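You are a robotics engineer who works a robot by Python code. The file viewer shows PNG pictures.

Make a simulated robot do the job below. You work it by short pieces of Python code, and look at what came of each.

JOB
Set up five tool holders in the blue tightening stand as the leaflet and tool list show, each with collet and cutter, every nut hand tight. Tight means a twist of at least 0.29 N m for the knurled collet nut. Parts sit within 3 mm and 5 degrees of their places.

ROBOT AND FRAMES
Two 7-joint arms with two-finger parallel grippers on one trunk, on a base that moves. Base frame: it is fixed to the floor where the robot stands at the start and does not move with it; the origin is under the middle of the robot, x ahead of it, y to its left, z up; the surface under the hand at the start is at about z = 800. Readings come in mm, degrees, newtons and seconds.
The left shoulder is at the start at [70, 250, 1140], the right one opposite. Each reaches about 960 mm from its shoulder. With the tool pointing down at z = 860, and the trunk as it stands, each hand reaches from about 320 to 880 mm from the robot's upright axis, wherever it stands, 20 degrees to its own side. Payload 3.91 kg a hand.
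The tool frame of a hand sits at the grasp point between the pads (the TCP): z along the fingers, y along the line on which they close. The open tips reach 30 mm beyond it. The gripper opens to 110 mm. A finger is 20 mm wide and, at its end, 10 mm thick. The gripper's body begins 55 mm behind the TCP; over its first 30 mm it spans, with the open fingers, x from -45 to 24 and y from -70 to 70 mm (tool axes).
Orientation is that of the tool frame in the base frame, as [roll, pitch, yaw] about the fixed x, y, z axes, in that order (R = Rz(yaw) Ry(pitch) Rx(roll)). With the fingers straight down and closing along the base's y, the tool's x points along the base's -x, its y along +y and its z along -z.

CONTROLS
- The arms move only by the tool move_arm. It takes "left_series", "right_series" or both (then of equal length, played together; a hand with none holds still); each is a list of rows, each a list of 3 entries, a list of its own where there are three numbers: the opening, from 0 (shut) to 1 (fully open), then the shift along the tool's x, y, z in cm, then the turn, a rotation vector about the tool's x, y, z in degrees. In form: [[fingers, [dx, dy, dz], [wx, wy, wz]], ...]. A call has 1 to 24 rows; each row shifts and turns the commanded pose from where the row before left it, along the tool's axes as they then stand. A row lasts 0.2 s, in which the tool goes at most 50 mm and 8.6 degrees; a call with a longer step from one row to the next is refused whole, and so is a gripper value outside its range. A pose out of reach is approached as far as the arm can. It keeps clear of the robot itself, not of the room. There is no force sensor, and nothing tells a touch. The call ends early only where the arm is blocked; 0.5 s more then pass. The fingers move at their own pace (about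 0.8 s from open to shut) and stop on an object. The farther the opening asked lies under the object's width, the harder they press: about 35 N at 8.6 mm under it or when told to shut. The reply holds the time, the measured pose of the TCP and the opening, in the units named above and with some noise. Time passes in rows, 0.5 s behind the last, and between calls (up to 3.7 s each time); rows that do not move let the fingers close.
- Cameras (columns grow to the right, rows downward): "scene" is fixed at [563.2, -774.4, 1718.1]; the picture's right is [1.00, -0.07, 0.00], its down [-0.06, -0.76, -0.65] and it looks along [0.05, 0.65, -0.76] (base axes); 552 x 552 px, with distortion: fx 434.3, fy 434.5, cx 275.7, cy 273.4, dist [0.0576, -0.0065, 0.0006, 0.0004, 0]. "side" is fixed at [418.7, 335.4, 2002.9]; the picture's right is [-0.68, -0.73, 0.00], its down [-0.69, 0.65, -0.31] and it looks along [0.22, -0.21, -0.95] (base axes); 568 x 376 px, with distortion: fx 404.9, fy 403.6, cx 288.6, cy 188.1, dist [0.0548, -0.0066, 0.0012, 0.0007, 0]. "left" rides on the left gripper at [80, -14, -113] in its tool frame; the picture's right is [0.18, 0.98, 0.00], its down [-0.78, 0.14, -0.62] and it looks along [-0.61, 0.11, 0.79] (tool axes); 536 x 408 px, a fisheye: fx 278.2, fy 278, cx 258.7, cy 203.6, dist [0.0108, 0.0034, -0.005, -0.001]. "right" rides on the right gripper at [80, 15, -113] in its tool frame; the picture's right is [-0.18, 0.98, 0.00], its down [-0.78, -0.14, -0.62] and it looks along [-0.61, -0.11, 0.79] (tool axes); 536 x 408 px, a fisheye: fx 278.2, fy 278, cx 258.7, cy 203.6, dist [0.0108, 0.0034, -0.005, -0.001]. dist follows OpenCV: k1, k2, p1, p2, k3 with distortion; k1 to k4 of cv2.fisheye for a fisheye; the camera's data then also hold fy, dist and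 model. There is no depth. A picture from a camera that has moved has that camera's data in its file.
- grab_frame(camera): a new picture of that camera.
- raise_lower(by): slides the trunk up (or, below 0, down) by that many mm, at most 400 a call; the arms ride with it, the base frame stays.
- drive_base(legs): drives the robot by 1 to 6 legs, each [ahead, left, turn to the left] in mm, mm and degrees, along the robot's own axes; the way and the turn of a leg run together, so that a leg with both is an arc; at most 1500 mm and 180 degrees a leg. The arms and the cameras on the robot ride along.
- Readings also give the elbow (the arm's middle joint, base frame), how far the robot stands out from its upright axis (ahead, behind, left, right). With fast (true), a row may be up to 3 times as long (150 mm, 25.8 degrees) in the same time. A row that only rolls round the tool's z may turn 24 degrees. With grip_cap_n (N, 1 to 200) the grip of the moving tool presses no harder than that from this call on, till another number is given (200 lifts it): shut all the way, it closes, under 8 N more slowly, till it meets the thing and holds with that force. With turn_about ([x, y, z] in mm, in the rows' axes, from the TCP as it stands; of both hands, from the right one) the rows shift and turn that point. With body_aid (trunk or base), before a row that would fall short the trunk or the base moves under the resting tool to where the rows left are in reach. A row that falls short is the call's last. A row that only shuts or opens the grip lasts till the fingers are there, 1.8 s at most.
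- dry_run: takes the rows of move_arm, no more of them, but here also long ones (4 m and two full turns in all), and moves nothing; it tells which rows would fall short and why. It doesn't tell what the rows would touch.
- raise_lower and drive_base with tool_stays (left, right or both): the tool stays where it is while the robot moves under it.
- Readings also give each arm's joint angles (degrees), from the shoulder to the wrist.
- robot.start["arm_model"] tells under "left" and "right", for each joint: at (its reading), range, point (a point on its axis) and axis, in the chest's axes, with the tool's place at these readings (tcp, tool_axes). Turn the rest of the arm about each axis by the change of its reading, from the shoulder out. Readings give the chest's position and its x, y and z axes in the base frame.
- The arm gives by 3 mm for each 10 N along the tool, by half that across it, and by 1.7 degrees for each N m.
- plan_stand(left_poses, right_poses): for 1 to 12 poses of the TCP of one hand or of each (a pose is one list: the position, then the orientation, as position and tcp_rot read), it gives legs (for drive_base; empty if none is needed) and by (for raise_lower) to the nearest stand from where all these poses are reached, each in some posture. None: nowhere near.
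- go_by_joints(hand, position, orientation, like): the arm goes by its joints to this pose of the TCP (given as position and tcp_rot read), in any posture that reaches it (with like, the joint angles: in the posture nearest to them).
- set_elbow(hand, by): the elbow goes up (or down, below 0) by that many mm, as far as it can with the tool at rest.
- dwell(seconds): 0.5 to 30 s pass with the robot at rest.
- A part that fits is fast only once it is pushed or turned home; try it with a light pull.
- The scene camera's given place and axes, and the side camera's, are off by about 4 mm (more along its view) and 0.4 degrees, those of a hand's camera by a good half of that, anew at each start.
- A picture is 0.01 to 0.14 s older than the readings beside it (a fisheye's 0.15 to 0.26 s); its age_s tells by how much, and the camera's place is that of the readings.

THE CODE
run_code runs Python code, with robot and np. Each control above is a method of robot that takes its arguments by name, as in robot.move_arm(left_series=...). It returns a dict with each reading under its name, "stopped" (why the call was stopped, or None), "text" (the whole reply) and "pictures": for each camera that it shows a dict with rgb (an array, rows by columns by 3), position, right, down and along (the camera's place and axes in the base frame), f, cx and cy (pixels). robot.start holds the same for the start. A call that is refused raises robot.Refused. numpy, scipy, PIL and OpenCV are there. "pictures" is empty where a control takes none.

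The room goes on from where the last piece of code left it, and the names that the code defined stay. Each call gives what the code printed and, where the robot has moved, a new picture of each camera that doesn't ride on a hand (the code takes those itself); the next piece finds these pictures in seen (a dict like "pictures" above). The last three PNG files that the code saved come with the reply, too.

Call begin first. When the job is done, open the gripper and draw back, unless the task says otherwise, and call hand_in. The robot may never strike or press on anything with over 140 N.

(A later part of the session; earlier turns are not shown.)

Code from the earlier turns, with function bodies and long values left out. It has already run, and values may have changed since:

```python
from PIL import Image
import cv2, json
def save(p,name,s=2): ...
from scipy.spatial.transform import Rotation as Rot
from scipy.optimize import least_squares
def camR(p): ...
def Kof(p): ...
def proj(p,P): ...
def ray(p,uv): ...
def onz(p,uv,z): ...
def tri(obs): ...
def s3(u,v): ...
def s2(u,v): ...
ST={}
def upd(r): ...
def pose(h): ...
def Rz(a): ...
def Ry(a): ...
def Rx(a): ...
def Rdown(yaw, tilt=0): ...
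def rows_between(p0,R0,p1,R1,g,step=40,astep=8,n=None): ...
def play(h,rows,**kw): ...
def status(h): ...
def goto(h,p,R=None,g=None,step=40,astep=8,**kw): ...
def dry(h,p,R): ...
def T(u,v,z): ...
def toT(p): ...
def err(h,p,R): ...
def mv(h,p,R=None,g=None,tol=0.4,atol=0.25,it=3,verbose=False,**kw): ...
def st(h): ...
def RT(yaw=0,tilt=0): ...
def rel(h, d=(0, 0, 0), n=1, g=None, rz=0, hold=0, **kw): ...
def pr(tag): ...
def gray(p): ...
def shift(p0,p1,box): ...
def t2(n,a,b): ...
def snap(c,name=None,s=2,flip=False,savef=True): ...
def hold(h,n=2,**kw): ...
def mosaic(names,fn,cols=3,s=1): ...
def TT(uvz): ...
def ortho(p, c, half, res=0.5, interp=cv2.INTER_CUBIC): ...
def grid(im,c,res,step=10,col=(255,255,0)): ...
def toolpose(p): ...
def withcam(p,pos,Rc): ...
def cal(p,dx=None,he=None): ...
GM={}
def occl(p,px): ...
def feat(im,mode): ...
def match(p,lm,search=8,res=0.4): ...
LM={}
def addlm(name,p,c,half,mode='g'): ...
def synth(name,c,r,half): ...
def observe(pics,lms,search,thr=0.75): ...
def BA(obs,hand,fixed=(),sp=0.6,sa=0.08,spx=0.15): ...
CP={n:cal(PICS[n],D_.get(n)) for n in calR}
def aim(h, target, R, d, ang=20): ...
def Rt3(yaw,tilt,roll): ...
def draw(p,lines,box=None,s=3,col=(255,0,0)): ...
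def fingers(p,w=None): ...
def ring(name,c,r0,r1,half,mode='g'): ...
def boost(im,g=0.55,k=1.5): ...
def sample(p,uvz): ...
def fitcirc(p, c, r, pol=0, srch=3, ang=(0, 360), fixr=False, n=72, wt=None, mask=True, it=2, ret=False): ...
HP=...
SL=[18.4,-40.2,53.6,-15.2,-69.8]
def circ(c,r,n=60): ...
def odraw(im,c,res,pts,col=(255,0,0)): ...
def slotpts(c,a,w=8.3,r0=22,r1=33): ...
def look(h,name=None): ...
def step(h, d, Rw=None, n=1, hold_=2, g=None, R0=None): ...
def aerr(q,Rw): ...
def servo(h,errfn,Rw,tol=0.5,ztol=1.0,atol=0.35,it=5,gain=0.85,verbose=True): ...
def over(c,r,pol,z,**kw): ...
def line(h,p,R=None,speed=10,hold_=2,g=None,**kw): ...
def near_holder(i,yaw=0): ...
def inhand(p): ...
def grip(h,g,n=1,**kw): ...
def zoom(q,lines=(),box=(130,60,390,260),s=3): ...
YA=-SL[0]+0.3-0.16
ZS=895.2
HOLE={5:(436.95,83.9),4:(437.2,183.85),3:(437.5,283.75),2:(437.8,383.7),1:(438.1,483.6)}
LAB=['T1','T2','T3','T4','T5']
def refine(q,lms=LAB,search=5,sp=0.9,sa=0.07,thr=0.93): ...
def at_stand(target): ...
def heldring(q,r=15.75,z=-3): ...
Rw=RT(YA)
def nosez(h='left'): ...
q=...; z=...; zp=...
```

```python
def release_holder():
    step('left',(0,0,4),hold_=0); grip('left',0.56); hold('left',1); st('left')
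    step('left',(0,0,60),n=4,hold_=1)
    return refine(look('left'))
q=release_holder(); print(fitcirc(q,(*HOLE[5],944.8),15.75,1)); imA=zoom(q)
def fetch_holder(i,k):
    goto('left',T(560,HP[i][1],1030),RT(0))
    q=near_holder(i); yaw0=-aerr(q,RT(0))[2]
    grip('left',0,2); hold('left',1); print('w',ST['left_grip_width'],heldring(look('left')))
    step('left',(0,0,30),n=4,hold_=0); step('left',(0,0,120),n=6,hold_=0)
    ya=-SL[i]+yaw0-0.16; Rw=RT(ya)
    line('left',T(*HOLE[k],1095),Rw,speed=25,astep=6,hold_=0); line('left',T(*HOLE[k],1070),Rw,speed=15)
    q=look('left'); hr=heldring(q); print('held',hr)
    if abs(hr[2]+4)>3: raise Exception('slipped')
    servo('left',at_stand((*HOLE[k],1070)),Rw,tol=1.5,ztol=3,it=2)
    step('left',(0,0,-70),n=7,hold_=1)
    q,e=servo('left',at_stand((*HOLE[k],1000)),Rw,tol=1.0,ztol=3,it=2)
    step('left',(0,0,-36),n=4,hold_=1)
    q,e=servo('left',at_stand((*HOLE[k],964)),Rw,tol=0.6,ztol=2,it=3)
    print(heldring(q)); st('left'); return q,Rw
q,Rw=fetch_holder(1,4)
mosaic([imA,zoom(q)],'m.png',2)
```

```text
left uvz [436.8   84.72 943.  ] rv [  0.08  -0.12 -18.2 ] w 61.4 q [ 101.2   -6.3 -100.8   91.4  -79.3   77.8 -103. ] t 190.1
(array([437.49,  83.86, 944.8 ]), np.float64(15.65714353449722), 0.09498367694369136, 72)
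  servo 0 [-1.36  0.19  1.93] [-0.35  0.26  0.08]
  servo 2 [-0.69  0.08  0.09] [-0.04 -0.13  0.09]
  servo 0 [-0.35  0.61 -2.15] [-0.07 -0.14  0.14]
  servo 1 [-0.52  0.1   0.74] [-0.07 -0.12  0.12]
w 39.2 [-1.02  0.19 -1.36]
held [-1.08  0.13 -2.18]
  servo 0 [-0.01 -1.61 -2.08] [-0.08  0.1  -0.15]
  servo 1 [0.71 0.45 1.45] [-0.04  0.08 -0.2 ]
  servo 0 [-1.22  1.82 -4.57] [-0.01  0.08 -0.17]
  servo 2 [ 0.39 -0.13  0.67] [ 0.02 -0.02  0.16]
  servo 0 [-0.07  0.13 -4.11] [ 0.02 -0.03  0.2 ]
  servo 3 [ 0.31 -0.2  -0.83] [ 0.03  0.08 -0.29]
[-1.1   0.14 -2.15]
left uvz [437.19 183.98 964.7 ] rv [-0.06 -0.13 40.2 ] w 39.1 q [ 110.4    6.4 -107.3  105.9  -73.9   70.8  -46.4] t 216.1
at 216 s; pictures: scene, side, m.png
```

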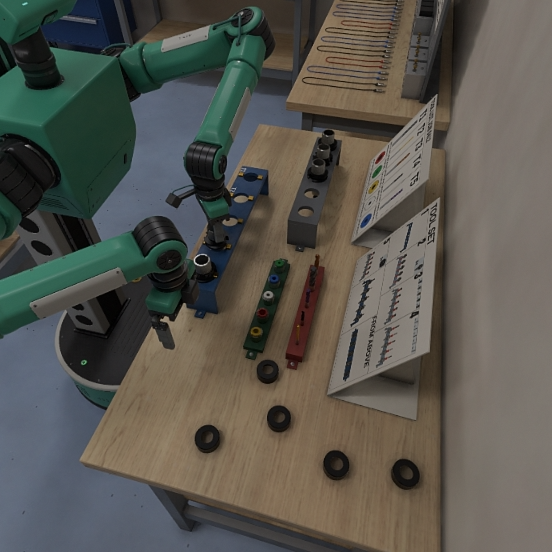

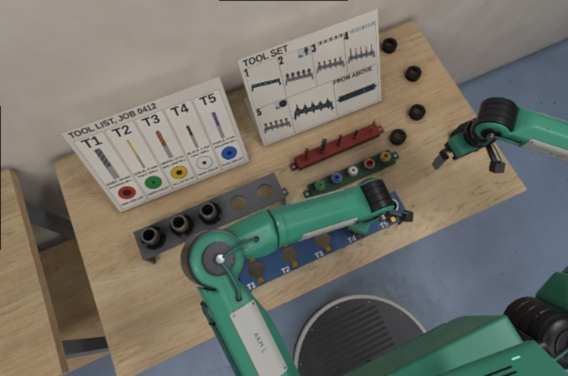

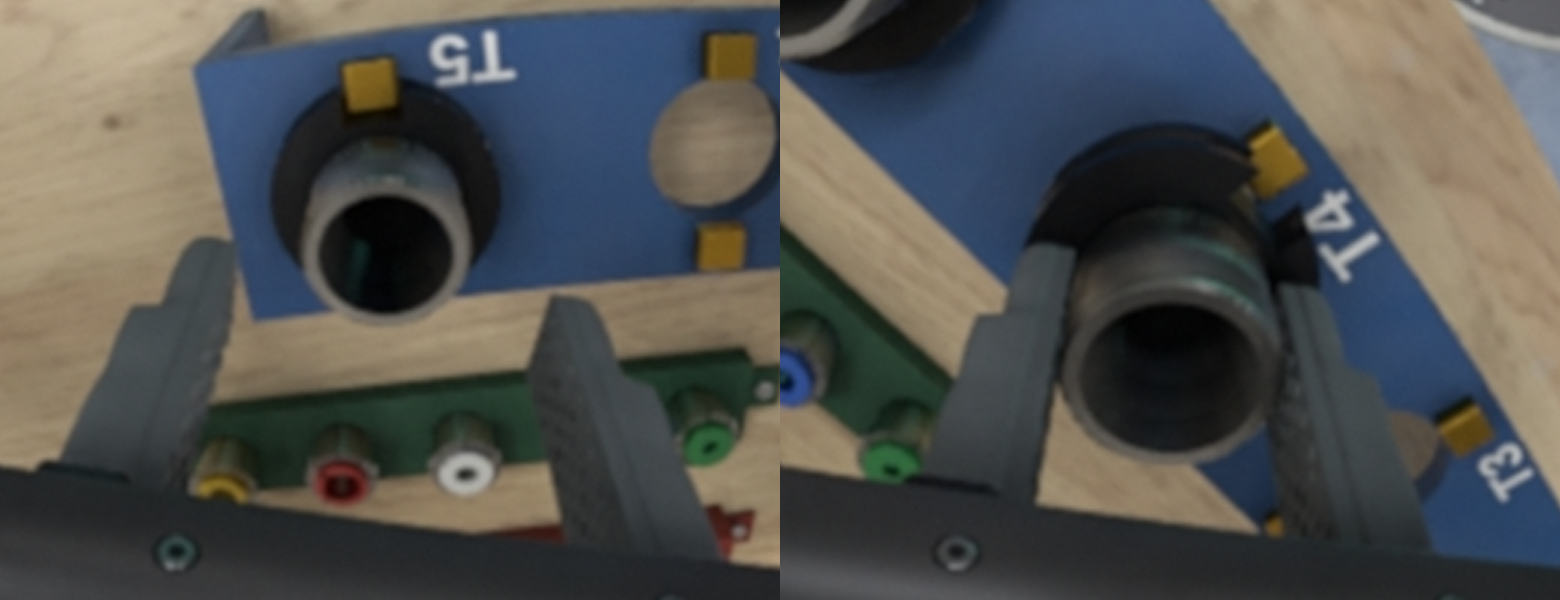

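```python
def seat_holder(k):
    t,hr,z,q=nosez()
    step('left',(0,0,-(z-944.8)),n=5,hold_=2)
    for i in range(4):
        t,hr,z,q=nosez(); print(' seat',t,hr,round(z,2))
        if z<945.5: break
        step('left',(0,0,-2.5),hold_=2)
    if z>946.5: raise Exception('not seated')
    step('left',(0,0,1),hold_=0); grip('left',0.56); hold('left',1); st('left')
    step('left',(0,0,60),n=4,hold_=1)
    q=refine(look('left')); print('placed',fitcirc(q,(*HOLE[k],944.8),15.75,1)); return q
imA=zoom(seat_holder(4))
q,Rw=fetch_holder(2,3)
mosaic([imA,zoom(q)],'m.png',2)
```

```text
seat [437.46 184.25 954.29] [-1.02  0.13 -2.22] 952.06
 seat [437.86 184.51 953.92] [-0.46  0.22 -2.88] 951.04
 seat [438.14 184.9  953.58] [ 0.2   0.32 -3.4 ] 950.18
 seat [438.28 184.36 945.75] [-1.13  0.12 -0.39] 945.36
left uvz [435.95 185.46 941.3 ] rv [-0.16 -0.17 40.1 ] w 61.0 q [ 108.4    6.  -109.   106.   -76.4   69.1  -45.8] t 221.1
placed (array([437.6 , 183.22, 944.8 ]), np.float64(15.650683040702031), 0.09656966556175028, 72)
  servo 0 [ 2.05 -4.58 -0.54] [ 0.1  -0.05 -0.42]
  servo 4 [ 0.4  -0.16 -0.46] [-0.02 -0.12 -0.15]
  servo 0 [ 0.51  0.4  -1.61] [-0.   -0.11 -0.19]
  servo 3 [-0.59  0.    0.47] [-0.05 -0.18  0.29]
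w 38.7 [-0.42  0.21 -2.36]
held [-0.55  0.19 -2.34]
  servo 0 [ 0.94  0.53 -1.43] [-0.02 -0.23 -0.07]
  servo 0 [-0.42 -1.38 -1.23] [-0.13  0.28 -0.08]
  servo 1 [ 0.11  0.26 -0.69] [-0.11  0.29 -0.05]
  servo 0 [ 0.53  0.1  -1.37] [-0.11  0.29 -0.06]
[-0.52  0.18 -2.38]
left uvz [436.83 282.99 965.3 ] rv [  0.23  -0.23 -54.  ] w 38.7 q [ 106.    22.3 -103.4  116.9  -80.3   77.2 -142.5] t 247.8
at 248 s; pictures: scene, side, m.png
```

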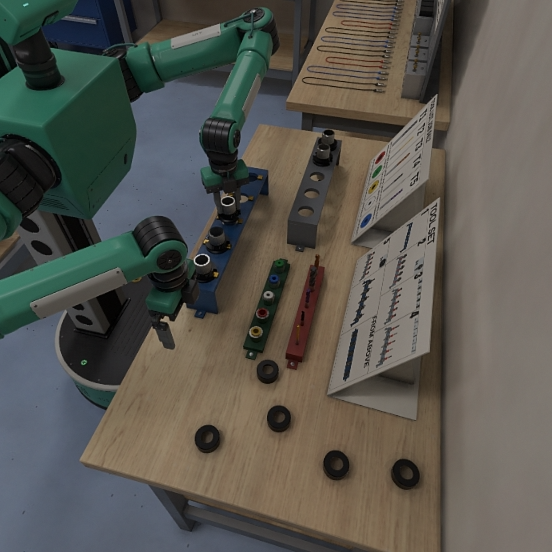

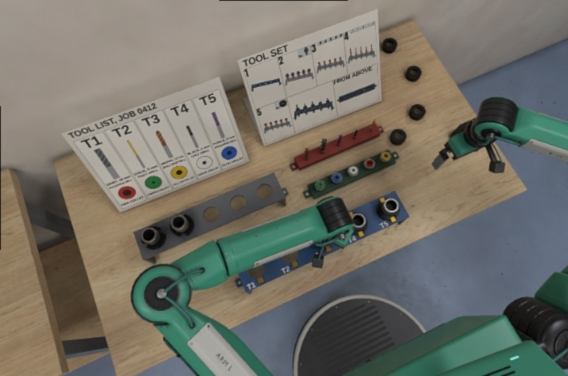

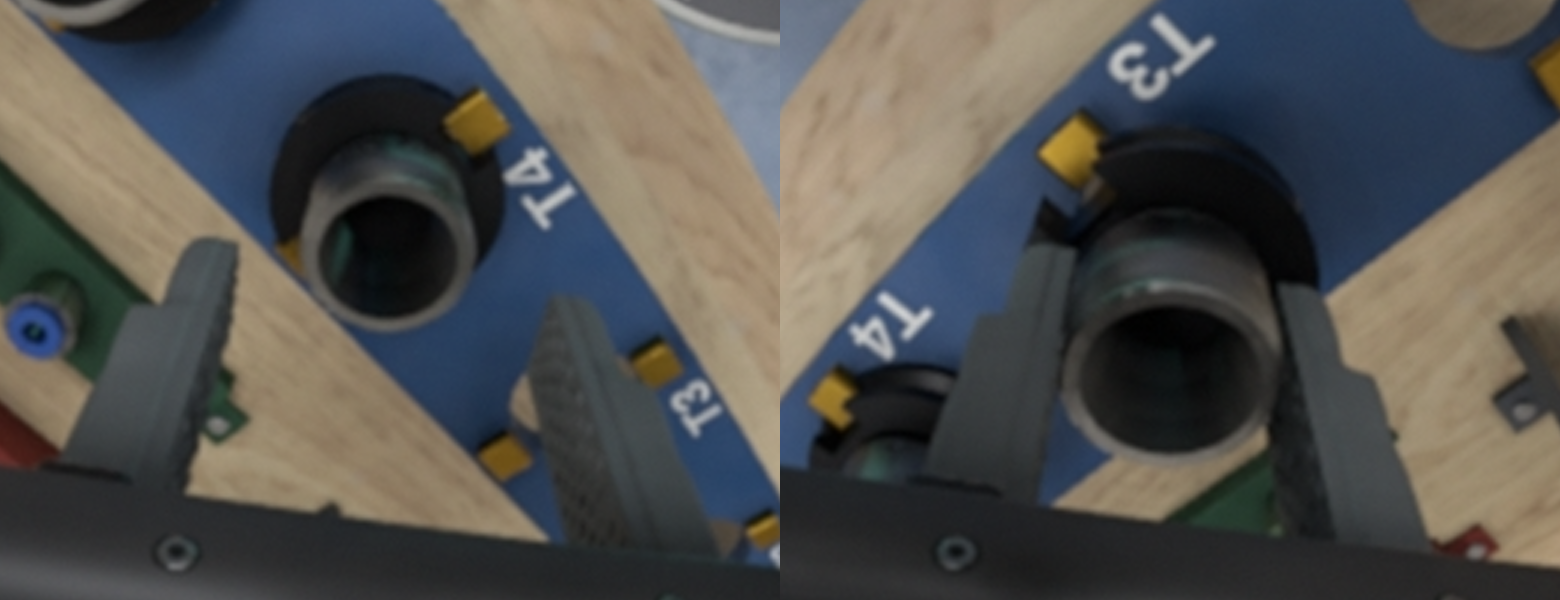

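```python
def rot2(ya,v): return (Rz(ya)@np.array([v[0],v[1],0.]))[:2]
def yawof(Rw): return float(Rot.from_matrix(Rw@RT(0).T).as_rotvec(degrees=True)[2])
def seat_holder(k,Rw):
    t,hr,z,q=nosez(); off=rot2(yawof(Rw),hr)
    servo('left',at_stand((*(np.array(HOLE[k])-off),957.5-hr[2])),Rw,tol=0.45,ztol=2,it=4)
    t,hr,z,q=nosez(); zc=z; wig=[1.2,-2.4,3.6,-4.8]
    for i in range(14):
        d=min(3,max(1.5,zc-943.5)); e=np.array(HOLE[k])-off-t[:2]
        step('left',(*(e*0.5),-d),hold_=2); zc-=d
        t,hr,z,q=nosez(); print(' seat',t,hr,round(z,2),round(zc,1))
        if z<945.6: break
        if z-zc>5.5:
            if not wig: raise Exception('not seated')
            print(' wiggle'); rel('left',(0,0,2),rz=wig.pop(0),hold=2); zc+=2
    if z>946.5: raise Exception('not seated')
    grip('left',0.56); hold('left',1); st('left')
    step('left',(0,0,60),n=4,hold_=1)
    q=refine(look('left')); print('placed',fitcirc(q,(*HOLE[k],944.8),15.75,1)); return q
imA=zoom(seat_holder(3,Rw))
q,Rw=fetch_holder(3,2)
mosaic([imA,zoom(q)],'m.png',2)
```

```text
servo 0 [ 0.73 -0.46 -5.55] [-0.11  0.29 -0.06]
  servo 3 [0.04 0.31 0.31] [ 0.22 -0.11 -0.01]
 seat [438.9  282.8  956.34] [-0.6   0.18 -2.28] 954.05 954.2
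 seat [437.32 282.31 952.9 ] [-0.59  0.16 -2.33] 950.57 951.2
 seat [437.49 282.94 952.06] [-0.52  0.15 -2.41] 949.65 948.2
 seat [437.58 282.7  947.57] [-0.47  0.18 -2.44] 945.12 945.2
left uvz [436.67 282.2  948.4 ] rv [ -0.23   0.   -54.5 ] w 61.9 q [ 104.2   22.1 -104.3  116.6  -82.    76.2 -142.9] t 253.7
placed (array([437.87, 283.23, 944.8 ]), np.float64(15.924535140728743), 0.09075838532822722, 72)
  servo 0 [-0.93 -0.31  1.96] [-0.1   0.12  0.24]
  servo 1 [-0.41  0.19 -0.43] [-0.12  0.11  0.19]
  servo 0 [-0.41  0.11 -1.53] [-0.17  0.1   0.23]
  servo 4 [ 0.05 -0.2   0.49] [-0.21 -0.08 -0.05]
w 39.0 [-0.41  0.16 -1.37]
held [-0.28  0.13 -1.51]
  servo 0 [ 0.39  0.3  -2.65] [-0.09  0.   -0.09]
  servo 0 [-0.43 -0.54 -8.08] [-0.12 -0.07 -0.07]
  servo 2 [-0.1  -0.3   1.36] [ 0.27 -0.05 -0.13]
  servo 0 [-0.02 -1.1   2.08] [ 0.34 -0.01 -0.13]
  servo 1 [-0.53  0.11 -0.23] [-0.13  0.07 -0.22]
[-0.32  0.13 -1.49]
left uvz [438.61 384.1  963.4 ] rv [ 0.11 -0.09 15.3 ] w 39.0 q [ 111.7   36.3 -111.3  123.9  -80.    74.   -82.1] t 280.0
at 280 s; pictures: scene, side, m.png
```

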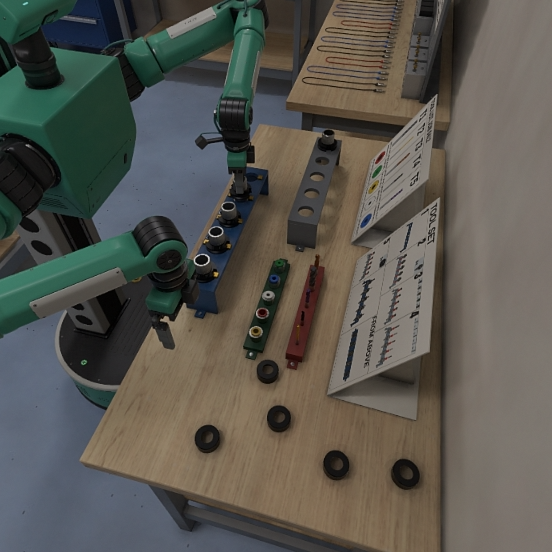

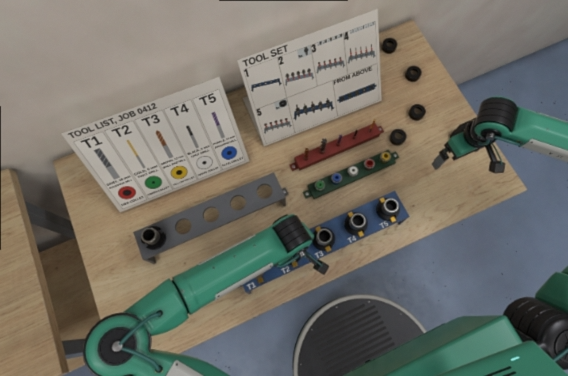

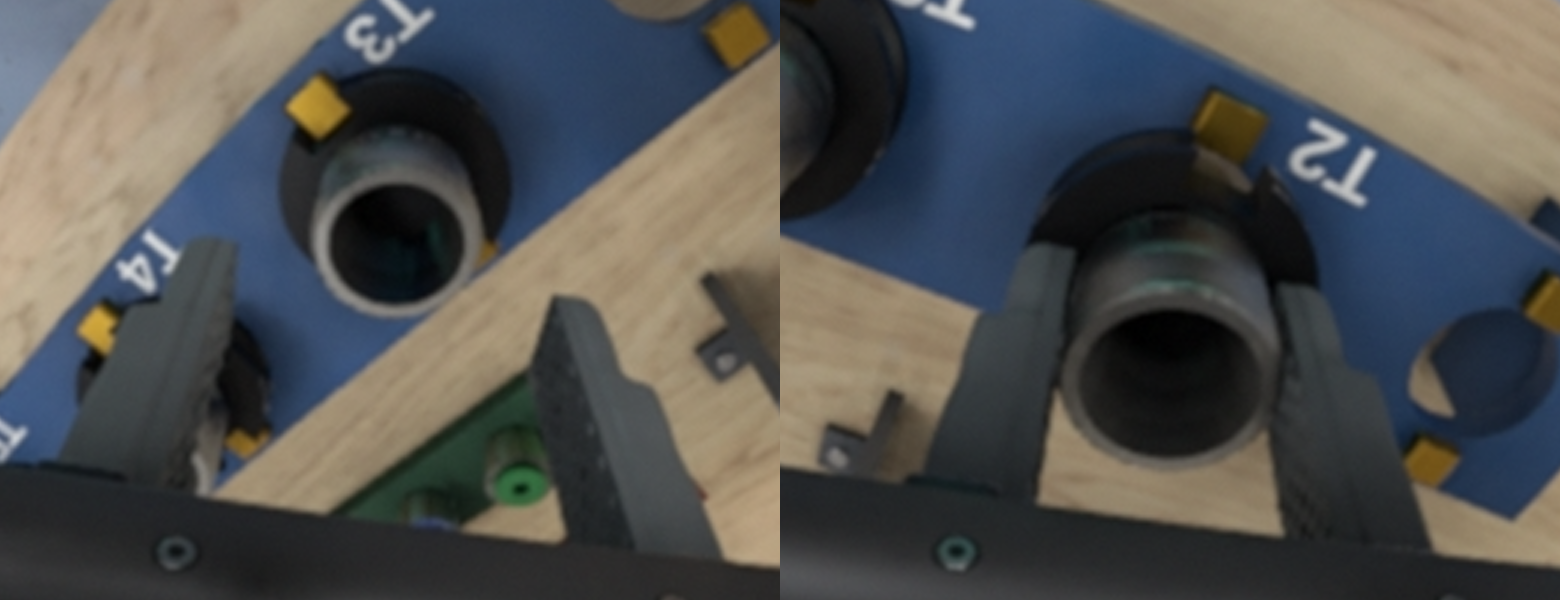

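```python
imA=zoom(seat_holder(2,Rw))
q,Rw=fetch_holder(4,1)
mosaic([imA,zoom(q,box=(150,20,410,220))],'m.png',2)
```

```text
servo 0 [-0.21  0.05 -5.21] [-0.13  0.07 -0.22]
  servo 4 [ 0.25  0.73 -0.19] [ 0.07 -0.03  0.09]
 seat [438.88 383.57 955.67] [-0.23  0.14 -1.61] 954.06 954.7
 seat [439.3  383.64 953.92] [-0.31  0.11 -1.52] 952.4 951.7
 seat [438.79 383.52 953.57] [-0.58  0.1  -1.24] 952.33 948.7
 seat [437.39 383.27 953.13] [-1.74 -0.01 -0.  ] 953.13 945.7
 wiggle
 seat [437.45 383.53 948.24] [-1.76 -0.01 -0.02] 948.22 944.7
 seat [438.23 383.51 947.58] [-0.87  0.08 -1.06] 946.52 943.2
 seat [438.28 383.56 947.52] [-0.72  0.09 -1.26] 946.26 941.7
 seat [438.45 383.57 947.35] [-0.56  0.13 -1.46] 945.89 940.2
 wiggle
 seat [438.2  383.38 947.12] [ 0.05  0.16 -1.83] 945.29 940.7
left uvz [436.65 383.96 940.8 ] rv [-0.09 -0.11 16.1 ] w 61.7 q [ 109.6   36.1 -113.1  124.3  -83.1   72.   -80.3] t 291.7
placed (array([438.49, 383.78, 944.8 ]), np.float64(15.757085208901554), 0.08859424990519038, 72)
  servo 0 [ 1.56 -2.46  1.34] [ 0.19 -0.01 -0.11]
  servo 2 [0.04 0.22 1.32] [-0.3  -0.21 -0.11]
  servo 0 [-0.73 -1.3  -0.06] [-0.33 -0.18 -0.1 ]
  servo 3 [ 0.5  -0.09  0.42] [-0.17 -0.26 -0.13]
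w 39.4 [-0.03  0.14 -1.32]
held [-5.66 -1.09  6.21]
Traceback (most recent call last):
  File "code33", line 3, in <module>
    q,Rw=fetch_holder(4,1)
         ~~~~~~~~~~~~^^^^^
  File "code30", line 15, in fetch_holder
    if abs(hr[2]+4)>3: raise Exception('slipped')
                       ^^^^^^^^^^^^^^^^^^^^^^^^^^
Exception: slipped
at 314 s; pictures: scene, side
```

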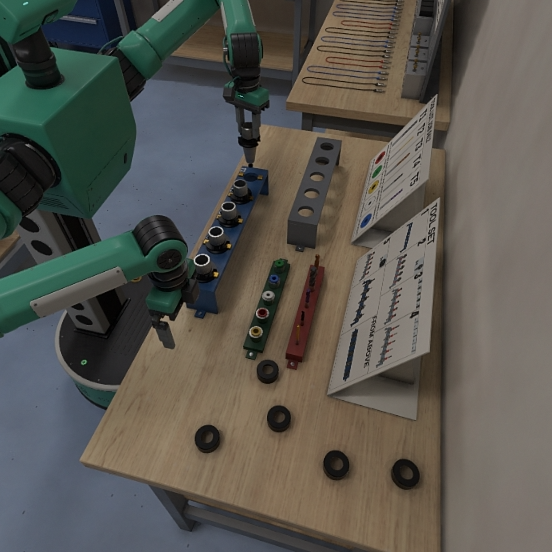

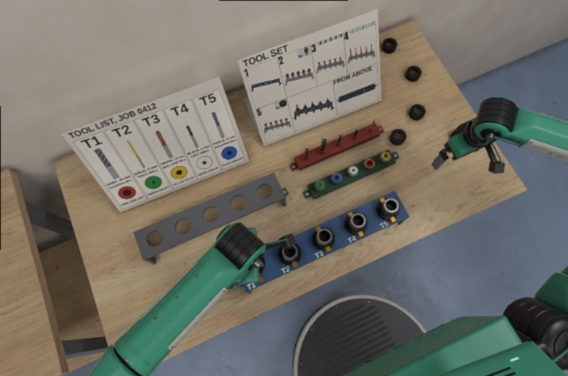

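```python
q=look('left'); qi=inhand(q); st('left')
f=fitcirc(qi,(0,0,-1.3),15.75,1); print(f)
mosaic([zoom(qi,[circ(f[0],f[1])]),imA],'m.png',2)
```

```text
left uvz [ 438.15  482.13 1069.8 ] rv [-0.3   0.05 69.9 ] w 39.4 q [ 128.3   51.5 -113.6  124.   -66.9   83.4  -44. ] t 314.4
(array([-0.47, -0.08, -1.3 ]), np.float64(16.828602132087212), 0.2059318801721126, 43)
at 314 s; pictures: m.png
```

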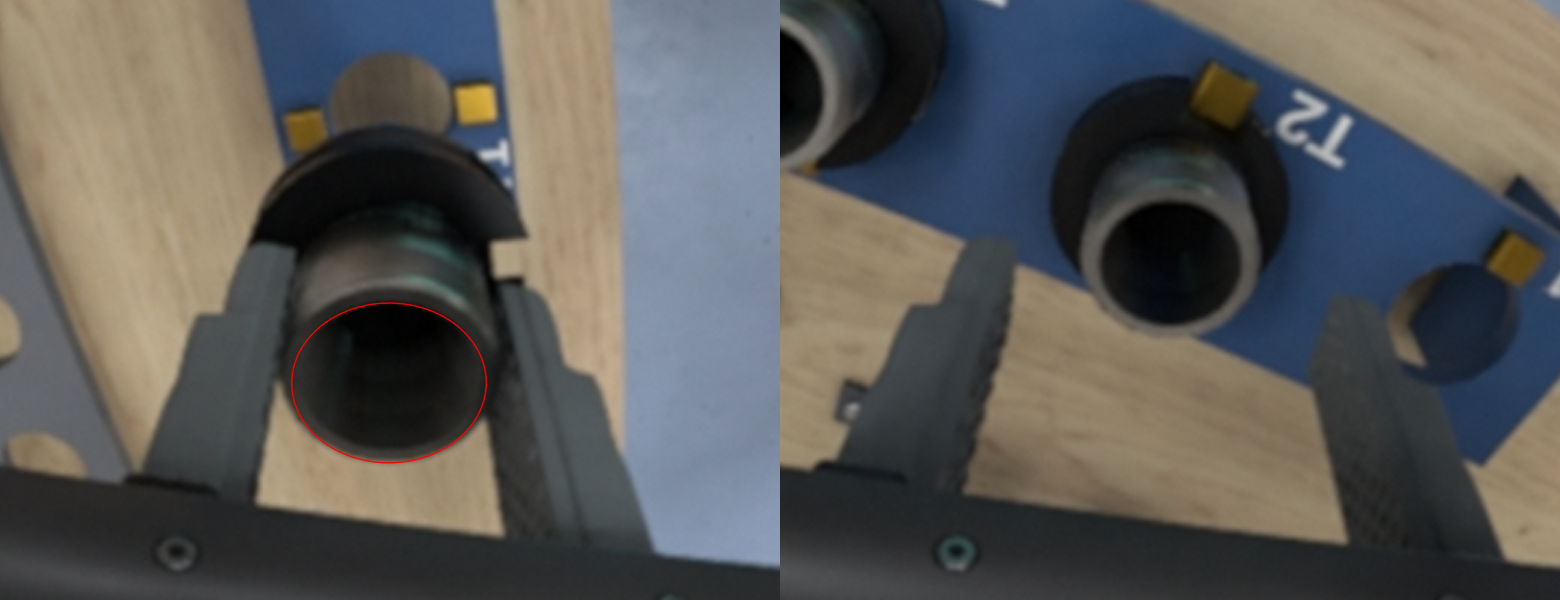

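```python
HR0=np.array([-0.03,0.14,-1.4])
def heldring(q,r=15.75,z=None):
    qi=inhand(q); cam=toT(qi['position'])
    o=fitcirc(qi,HR0,r,1,srch=1.2,n=120)
    return cam+(o[0]-cam)*r/o[1]
print(heldring(q))
Rw=RT(69.8+0.13-0.16); k=1
servo('left',at_stand((*HOLE[k],1070)),Rw,tol=1.5,ztol=3,it=2)
step('left',(0,0,-70),n=7,hold_=1)
q,e=servo('left',at_stand((*HOLE[k],1000)),Rw,tol=1.0,ztol=3,it=2)
step('left',(0,0,-36),n=4,hold_=1)
q,e=servo('left',at_stand((*HOLE[k],964)),Rw,tol=0.6,ztol=2,it=3)
print(heldring(q),refine(q)['nobs']); st('left')
Image.fromarray(zoom(q,[],(130,0,420,240),4)).save('m.png')
```

```text
[-5.52 -0.89  6.02]
  servo 0 [-0.84  0.94 -0.22] [ 0.27  0.12 -0.13]
Traceback (most recent call last):
  File "code35", line 11, in <module>
    q,e=servo('left',at_stand((*HOLE[k],1000)),Rw,tol=1.0,ztol=3,it=2)
        ~~~~~^^^^^^^^^^^^^^^^^^^^^^^^^^^^^^^^^^^^^^^^^^^^^^^^^^^^^^^^^
  File "code24", line 16, in servo
    q=look(h); e=errfn(q); a=aerr(q,Rw)
                 ~~~~~^^^
  File "code27", line 20, in f
    if o['nobs']==0: raise Exception('no labels')
                     ^^^^^^^^^^^^^^^^^^^^^^^^^^^^
Exception: no labels
at 316 s; pictures: scene, side
```

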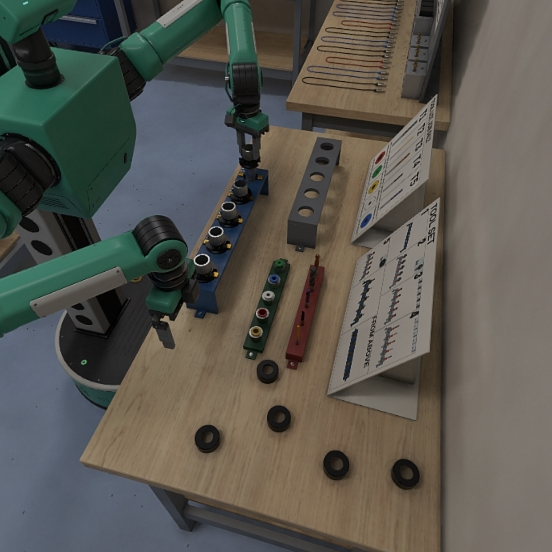

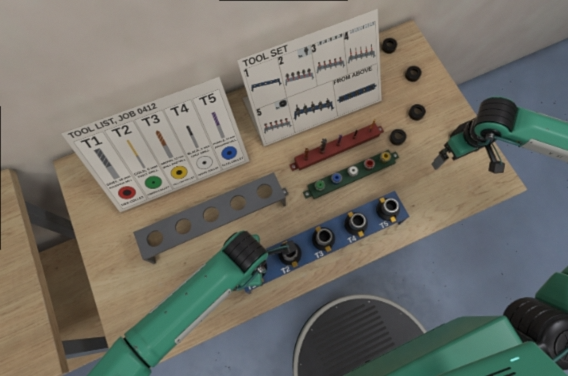

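```python
q=look('left'); qi=inhand(q); st('left')
a=boost(zoom(qi,[],(130,0,420,240),3))
c=(0,0,-1.4); b=boost(ortho(qi,c,36,0.1)[0],0.5,2.0)[:720,:720]
b=odraw(b,c,0.1,toT(circ((0,0.14,0),15.75))); b=odraw(b,c,0.1,toT(circ((0,0.14,0),20)))
Image.fromarray(np.hstack([a,b])).save('m.png')
print([(k,match(q,LM[k],5)) for k in LAB[:3]])
```

```text
left uvz [436.82 483.58 999.7 ] rv [-0.21  0.11 69.9 ] w 39.4 q [ 121.6   51.7 -117.3  127.1  -75.8   77.1  -41.1] t 316.1
[('T1', (array([299.33, 141.6 ]), np.float32(0.38447553), array([404.62, 509.62, 895.2 ]))), ('T2', (array([284.28,  31.47]), np.float32(0.91846263), array([404.97, 414.16, 895.2 ]))), ('T3', None)]
at 316 s; pictures: m.png
```

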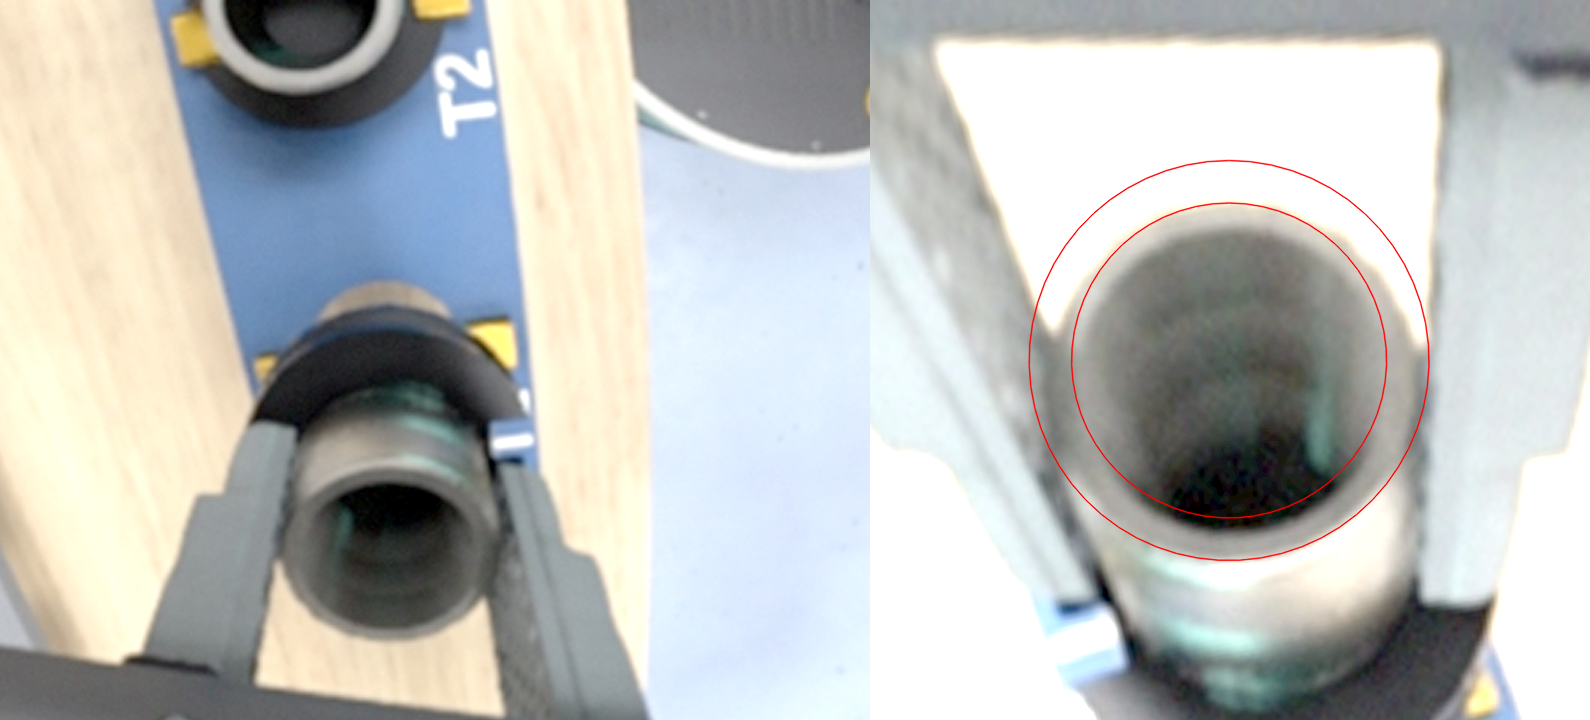

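```python
HR0=np.array([0,0.14,-4.0])
print(heldring(q), fitcirc(qi,HR0,15.75,1,srch=1.2,n=120))
print('flange',fitcirc(qi,(0,0.14,-40),31.5,0,srch=1.5,ang=(125,235),fixr=True))
_ref=refine
def refine(q,lms=LAB,search=5,sp=0.9,sa=0.07,thr=0.88): return _ref(q,lms,search,sp,sa,thr)
q,e=servo('left',at_stand((*HOLE[k],1000)),Rw,tol=1.0,ztol=3,it=2)
step('left',(0,0,-34),n=4,hold_=1)
q,e=servo('left',at_stand((*HOLE[k],966)),Rw,tol=0.6,ztol=2,it=3)
print(heldring(q),refine(q)['nobs']); st('left')
Image.fromarray(boost(zoom(q,[],(130,0,420,240),4))).save('m.png')
```

```text
[-0.14  0.11 -4.14] (array([-0.23,  0.09, -4.  ]), np.float64(15.732212523036026), 0.09792215970734297, 95)
flange (array([  1.02,   0.57, -40.  ]), 31.5, 0.13591467733660956, 49)
  servo 0 [ 1.45  1.8  -0.07] [ 0.19  0.09 -0.11]
  servo 2 [-1.03 -0.61 -0.58] [-0.24 -0.15 -0.09]
  servo 0 [ 1.13 -1.52  0.12] [-0.17 -0.15 -0.15]
  servo 3 [ 0.33 -0.12 -0.39] [0.06 0.11 0.28]
[-0.06  0.08 -4.24] 1
left uvz [436.85 483.8  965.6 ] rv [-0.09 -0.06 69.5 ] w 39.4 q [ 118.5   51.2 -119.9  127.6  -80.5   73.9  -40.3] t 320.8
at 321 s; pictures: scene, side, m.png
```

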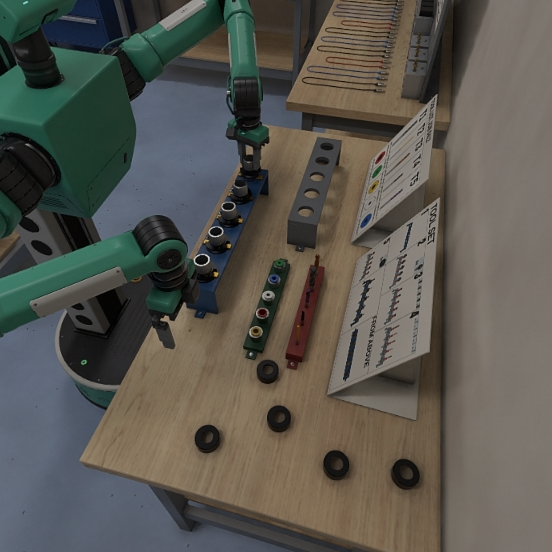

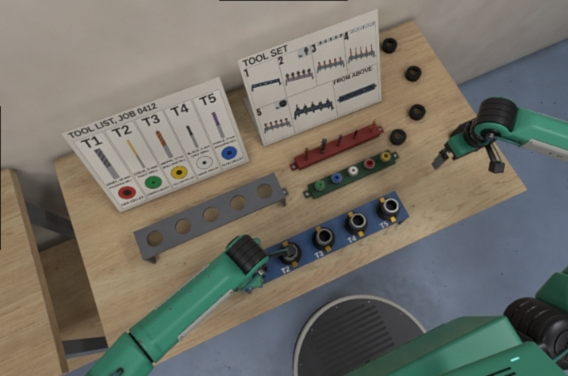

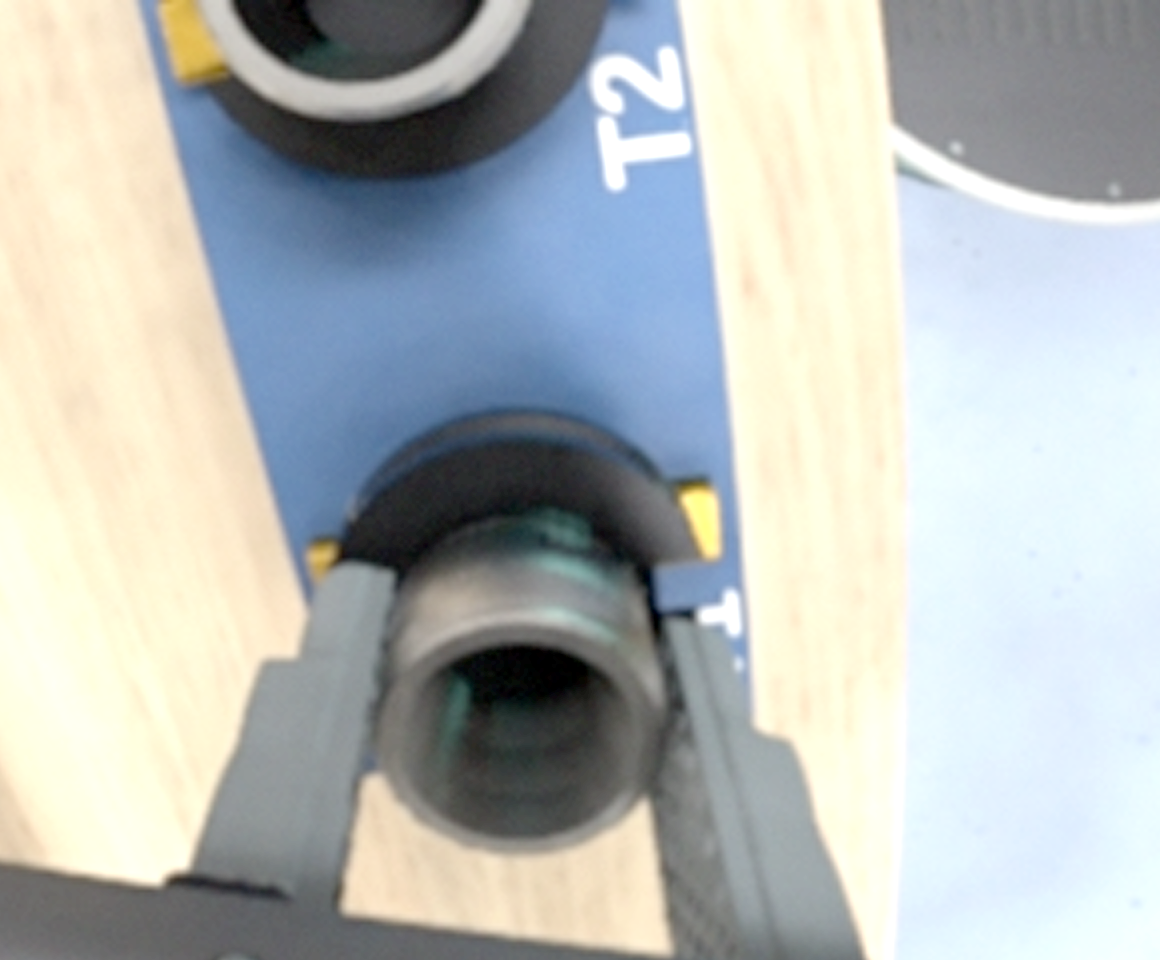

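```python
q=seat_holder(1,Rw); imA=zoom(q)
goto('left',T(480,720,1060),RT(0),g=1.0); st('left')
chk=[]
goto('right',T(480,0,1030),RT(0))
for k in (5,4,3,2,1):
    P=T(500,HOLE[k][1]-10,1020); tx=dry('right',P,RT(0))
    if 'every' not in tx: print(k,tx); continue
    goto('right',P,RT(0)); hold('right',2); q=refine(look('right',f'sh{k}')); CP[f'sh{k}']=q; st('right')
    f=fitcirc(q,(*HOLE[k],944.8),15.75,1); print(k,q['nobs'],f,fitcirc(q,(*HOLE[k],908.6),31.5,1,1.5))
    chk.append(boost(ortho(q,(*HOLE[k],905),45,0.25)[0],0.7,1.3))
mosaic(chk,'m.png',5)
```

```text
servo 0 [ 0.47 -0.11 -4.67] [0.06 0.11 0.28]
  servo 4 [ 0.65 -0.02 -0.61] [-0.05  0.01  0.2 ]
 seat [438.75 483.67 959.17] [-0.06  0.12 -4.22] 954.95 955.1
 seat [437.61 483.55 956.23] [-0.07  0.13 -4.19] 952.03 952.1
 seat [438.06 483.25 954.35] [-0.06  0.17 -4.23] 950.12 949.1
 seat [438.35 483.34 954.38] [-0.09  0.14 -4.22] 950.17 946.1
 seat [438.42 483.43 954.36] [ 0.02  0.11 -4.34] 950.02 943.5
 wiggle
 seat [438.37 483.81 954.29] [-0.13  0.13 -4.33] 949.96 943.5
 wiggle
 seat [439.09 484.43 948.59] [-0.02  0.18 -4.83] 943.76 943.5
left uvz [440.64 485.08 947.9 ] rv [-0.19  0.26 71.2 ] w 61.1 q [ 116.3   51.1 -121.   127.   -82.5   72.3  -38.9] t 331.1
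placed (array([438.8 , 483.86, 944.8 ]), np.float64(15.71138090852515), 0.08379999322093212, 71)
left uvz [ 483.06  720.93 1058.8 ] rv [ 0.4 -0.3 -0.2] w 109.8 q [ 126.6   75.5 -115.6  108.5  -79.1   96.6 -148.9] t 335.0
right uvz [ 501.91   70.12 1019.5 ] rv [-0.4 -0.2 -0. ] w 110.1 q [ 110.7   45.9 -104.2  115.2  -77.1   85.1 -112.8] t 338.3
5 0 (array([438.  ,  83.41, 944.8 ]), np.float64(15.96361292876073), 0.012314327654000756, 72) (array([438.15,  83.34, 908.6 ]), np.float64(31.83240853441784), 0.0499863311044777, 51)
right uvz [ 500.22  175.55 1019.6 ] rv [-0.1  0.1  0. ] w 110.1 q [ 110.3   31.3 -102.7  110.4  -74.5   82.4 -103.5] t 340.5
4 1 (array([437.7 , 183.93, 944.8 ]), np.float64(15.945915119664248), 0.009600747064989257, 72) (array([437.87, 183.78, 908.6 ]), np.float64(31.803866783302794), 0.08983491497407847, 53)
right uvz [ 499.95  269.62 1014.3 ] rv [ 0.1 -0.1 -0.1] w 110.1 q [ 108.9   18.1 -101.   103.1  -73.7   81.1  -97.6] t 342.0
3 2 (array([437.19, 283.87, 944.8 ]), np.float64(15.854613396873733), 0.006705461070477092, 72) (array([437.34, 283.76, 908.6 ]), np.float64(31.630115739796334), 0.013512043764825066, 53)
right uvz [ 500.32  373.95 1023.4 ] rv [-0.1  0.  -0.1] w 110.1 q [108.2   3.4 -99.1  90.1 -71.8  82.3 -95.6] t 343.7
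2 2 (array([438.43, 383.71, 944.8 ]), np.float64(15.880340338069272), 0.016224831935968353, 72) (array([438.66, 383.59, 908.6 ]), np.float64(31.698074367247173), 0.08366168569289911, 55)
right uvz [ 498.94  473.14 1021.8 ] rv [-0.   0.  -0.1] w 110.1 q [107.  -10.8 -98.4  74.1 -70.7  83.7 -97. ] t 345.2
1 2 (array([438.64, 484.15, 944.8 ]), np.float64(15.898853874086564), 0.005443134696200502, 72) (array([438.84, 484.07, 908.6 ]), np.float64(31.683199590706305), 0.08169592147302218, 53)
at 345 s; pictures: scene, side, m.png
```

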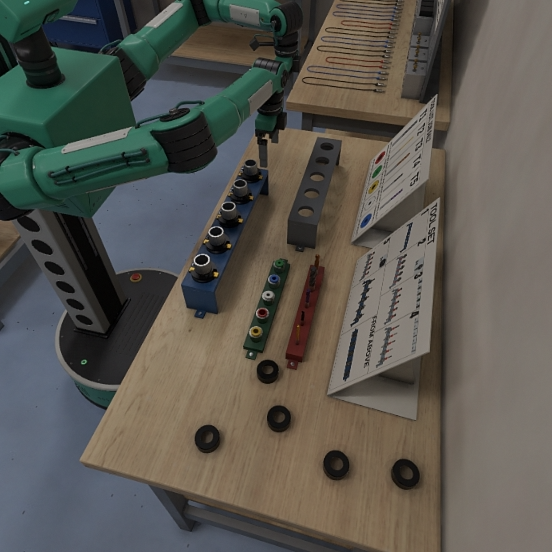

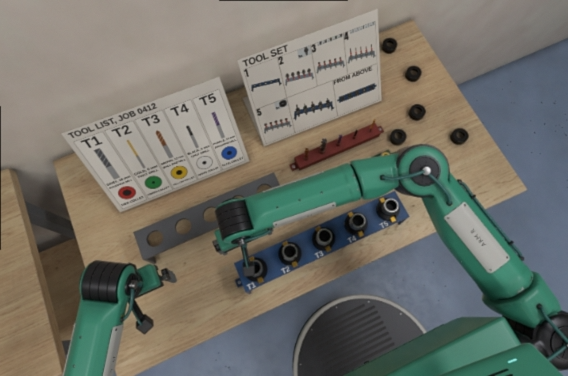

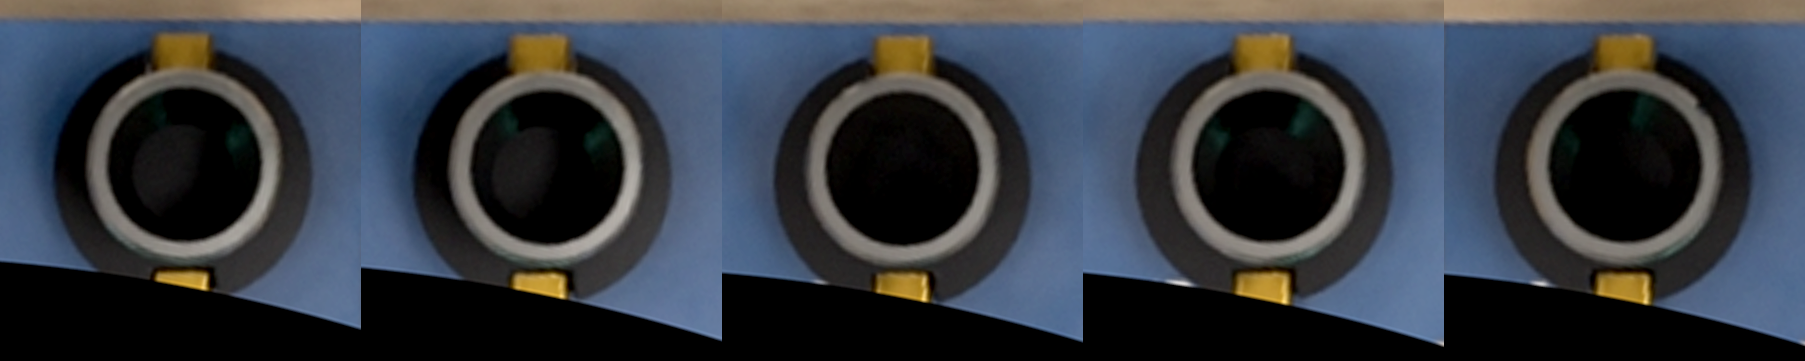

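```python
goto('right',T(600,100,1020),RT(0))
line('right',T(597,98,890),RT(0),speed=25); q=look('right','co1'); st('right')
a=zoom(q,[],(150,60,380,210),6)
goto('right',T(597,60,950),RT(0))
Rr=RT(45,35); P=aim('right',T(597,-14,835),Rr,185,22)
print(toT(P),[toT(P+Rr@np.array(x)) for x in[(10,65,30),(-10,65,30),(10,-65,30),(-10,-65,30),(110,0,-100),(0,80,-55),(0,-80,-55)]],dry('right',P,Rr))
Image.fromarray(a).save('m.png')
```

```text
right uvz [593.37  97.17 889.3 ] rv [ 0.3  0.1 -0.1] w 110.1 q [  97.5   35.6 -109.2   97.1  -85.6   74.4 -119.8] t 350.1
[585.73 -45.89 890.98] [array([546.14,   6.45, 860.67]), array([557.73,  18.03, 872.14]), array([638.07, -85.48, 860.67]), array([649.65, -73.89, 872.14]), array([ 481.46, -150.16,  909.8 ]), array([506.85, -11.63, 936.03]), array([ 619.99, -124.77,  936.03])] right hand would fall short: row 11, 12 (row 11: joint 7 at its end (1 is at the shoulder); short by 4.0 mm and 2.0 degrees; another posture of the arm reaches the last pose; with body_aid the robot looks for a place from which the rows are in reach)
at 351 s; pictures: scene, side, m.png
```

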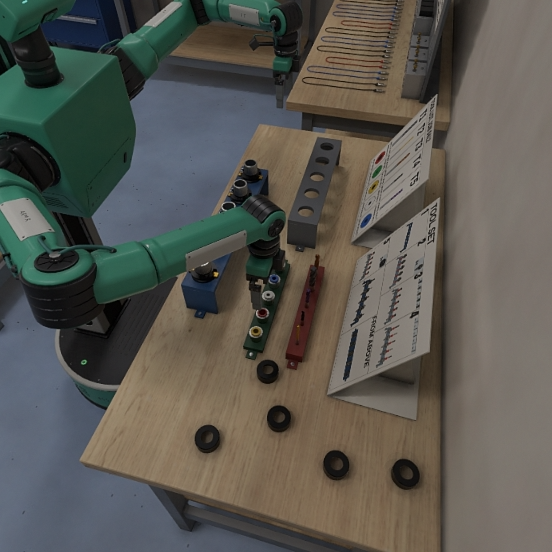

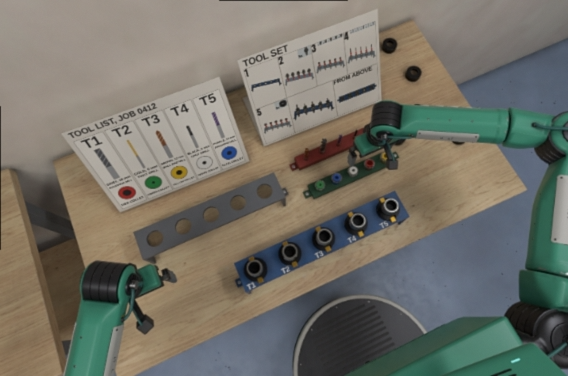

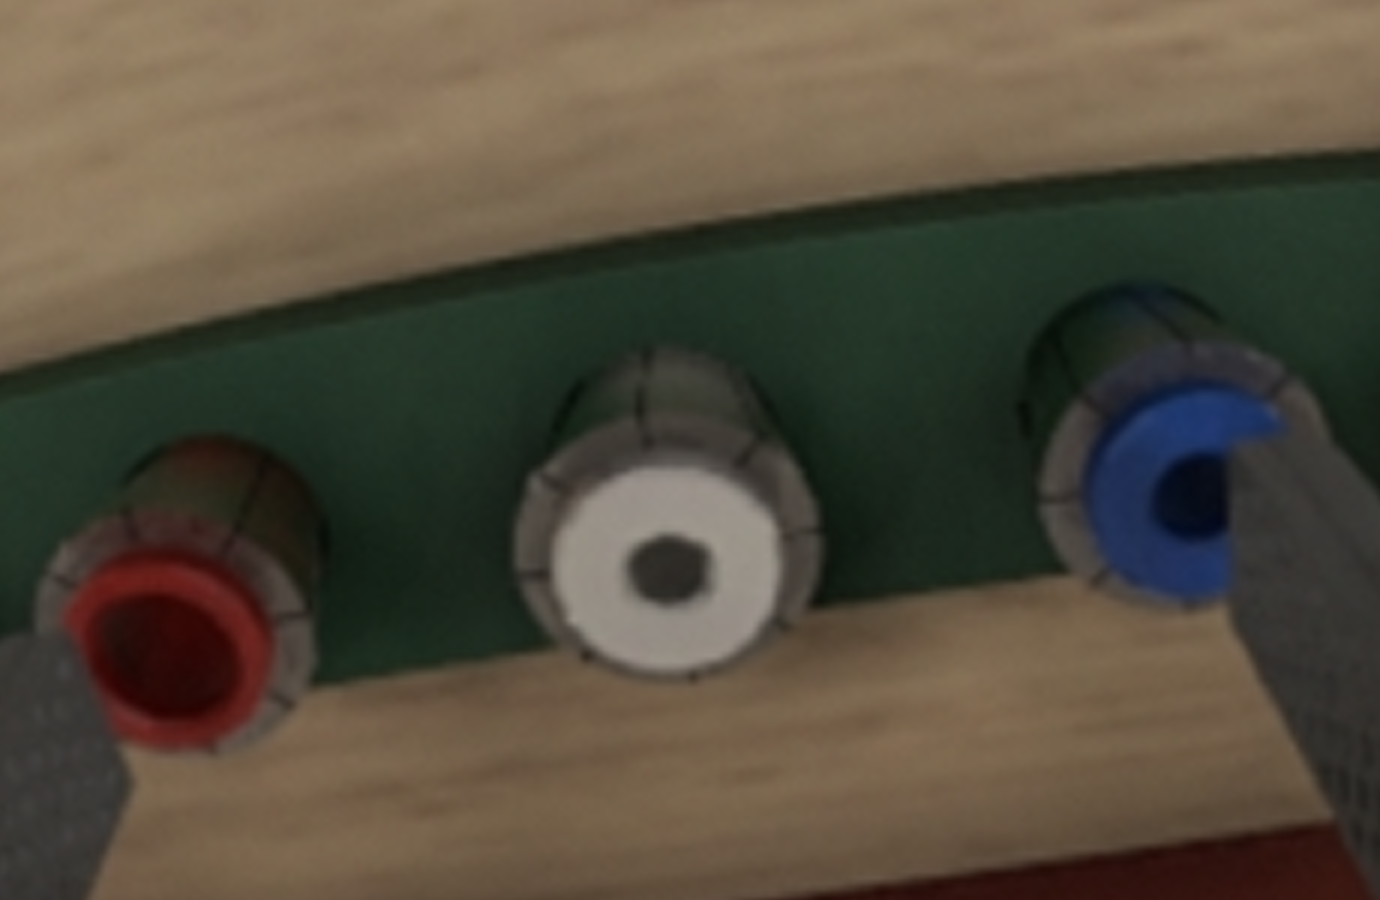

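```python
Rr=RT(25,45); P=aim('right',T(597,-14,835),Rr,190,15)
print(toT(P),[toT(P+Rr@np.array(x)) for x in[(10,65,30),(-10,65,30),(10,-65,30),(-10,-65,30),(110,0,-100),(0,80,-55),(0,-80,-55)]],dry('right',P,Rr))
goto('right',T(580,-60,1000),RT(0))
P=P+T(0,-15,8)
goto('right',P+T(0,0,80),Rr); line('right',P,Rr,speed=20); st('right')
q=look('right','co2')
def vplane(p,c,half,res=0.15):
    # vertical plane through c, facing the camera
    d=toT(p['position'])-np.array(c); d[2]=0; d/=np.linalg.norm(d); e=np.array([-d[1],d[0],0])
    ns,nz=int(half[0]/res),int(half[1]/res)
    zz,ss=np.meshgrid(-np.arange(-nz,nz+1)*res,np.arange(-ns,ns+1)*res,indexing='ij')
    P=np.array(c)+ss[...,None]*e+zz[...,None]*np.array([0,0,1.])
    px=proj(p,TT(P.reshape(-1,3))).reshape(zz.shape+(2,)).astype(np.float32)
    im=cv2.remap(np.asarray(p['rgb']).astype(np.uint8),px[...,0],px[...,1],cv2.INTER_CUBIC)
    return im
def vgrid(im,c,res,st_=10): return grid(im,(c[2],0),res,st_)
Image.fromarray(boost(zoom(q,[],(100,0,460,200),4),0.7,1.3)).save('m.png')
```

```text
[572.32 -41.6  907.54] [array([557.67,  23.29, 879.26]), array([570.49,  29.27, 893.4 ]), array([612.61, -94.53, 879.26]), array([625.43, -88.55, 893.4 ]), array([ 437.74, -104.35,  900.47]), array([503.27,  14.47, 946.43]), array([ 570.88, -130.54,  946.43])] every row is in reach
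right uvz [571.28 -57.16 913.3 ] rv [  9.74 -44.39  23.65] w 110.1 q [  92.5   73.8 -107.8  120.9 -125.4   37.  -140.3] t 356.7
at 357 s; pictures: scene, side, m.png
```

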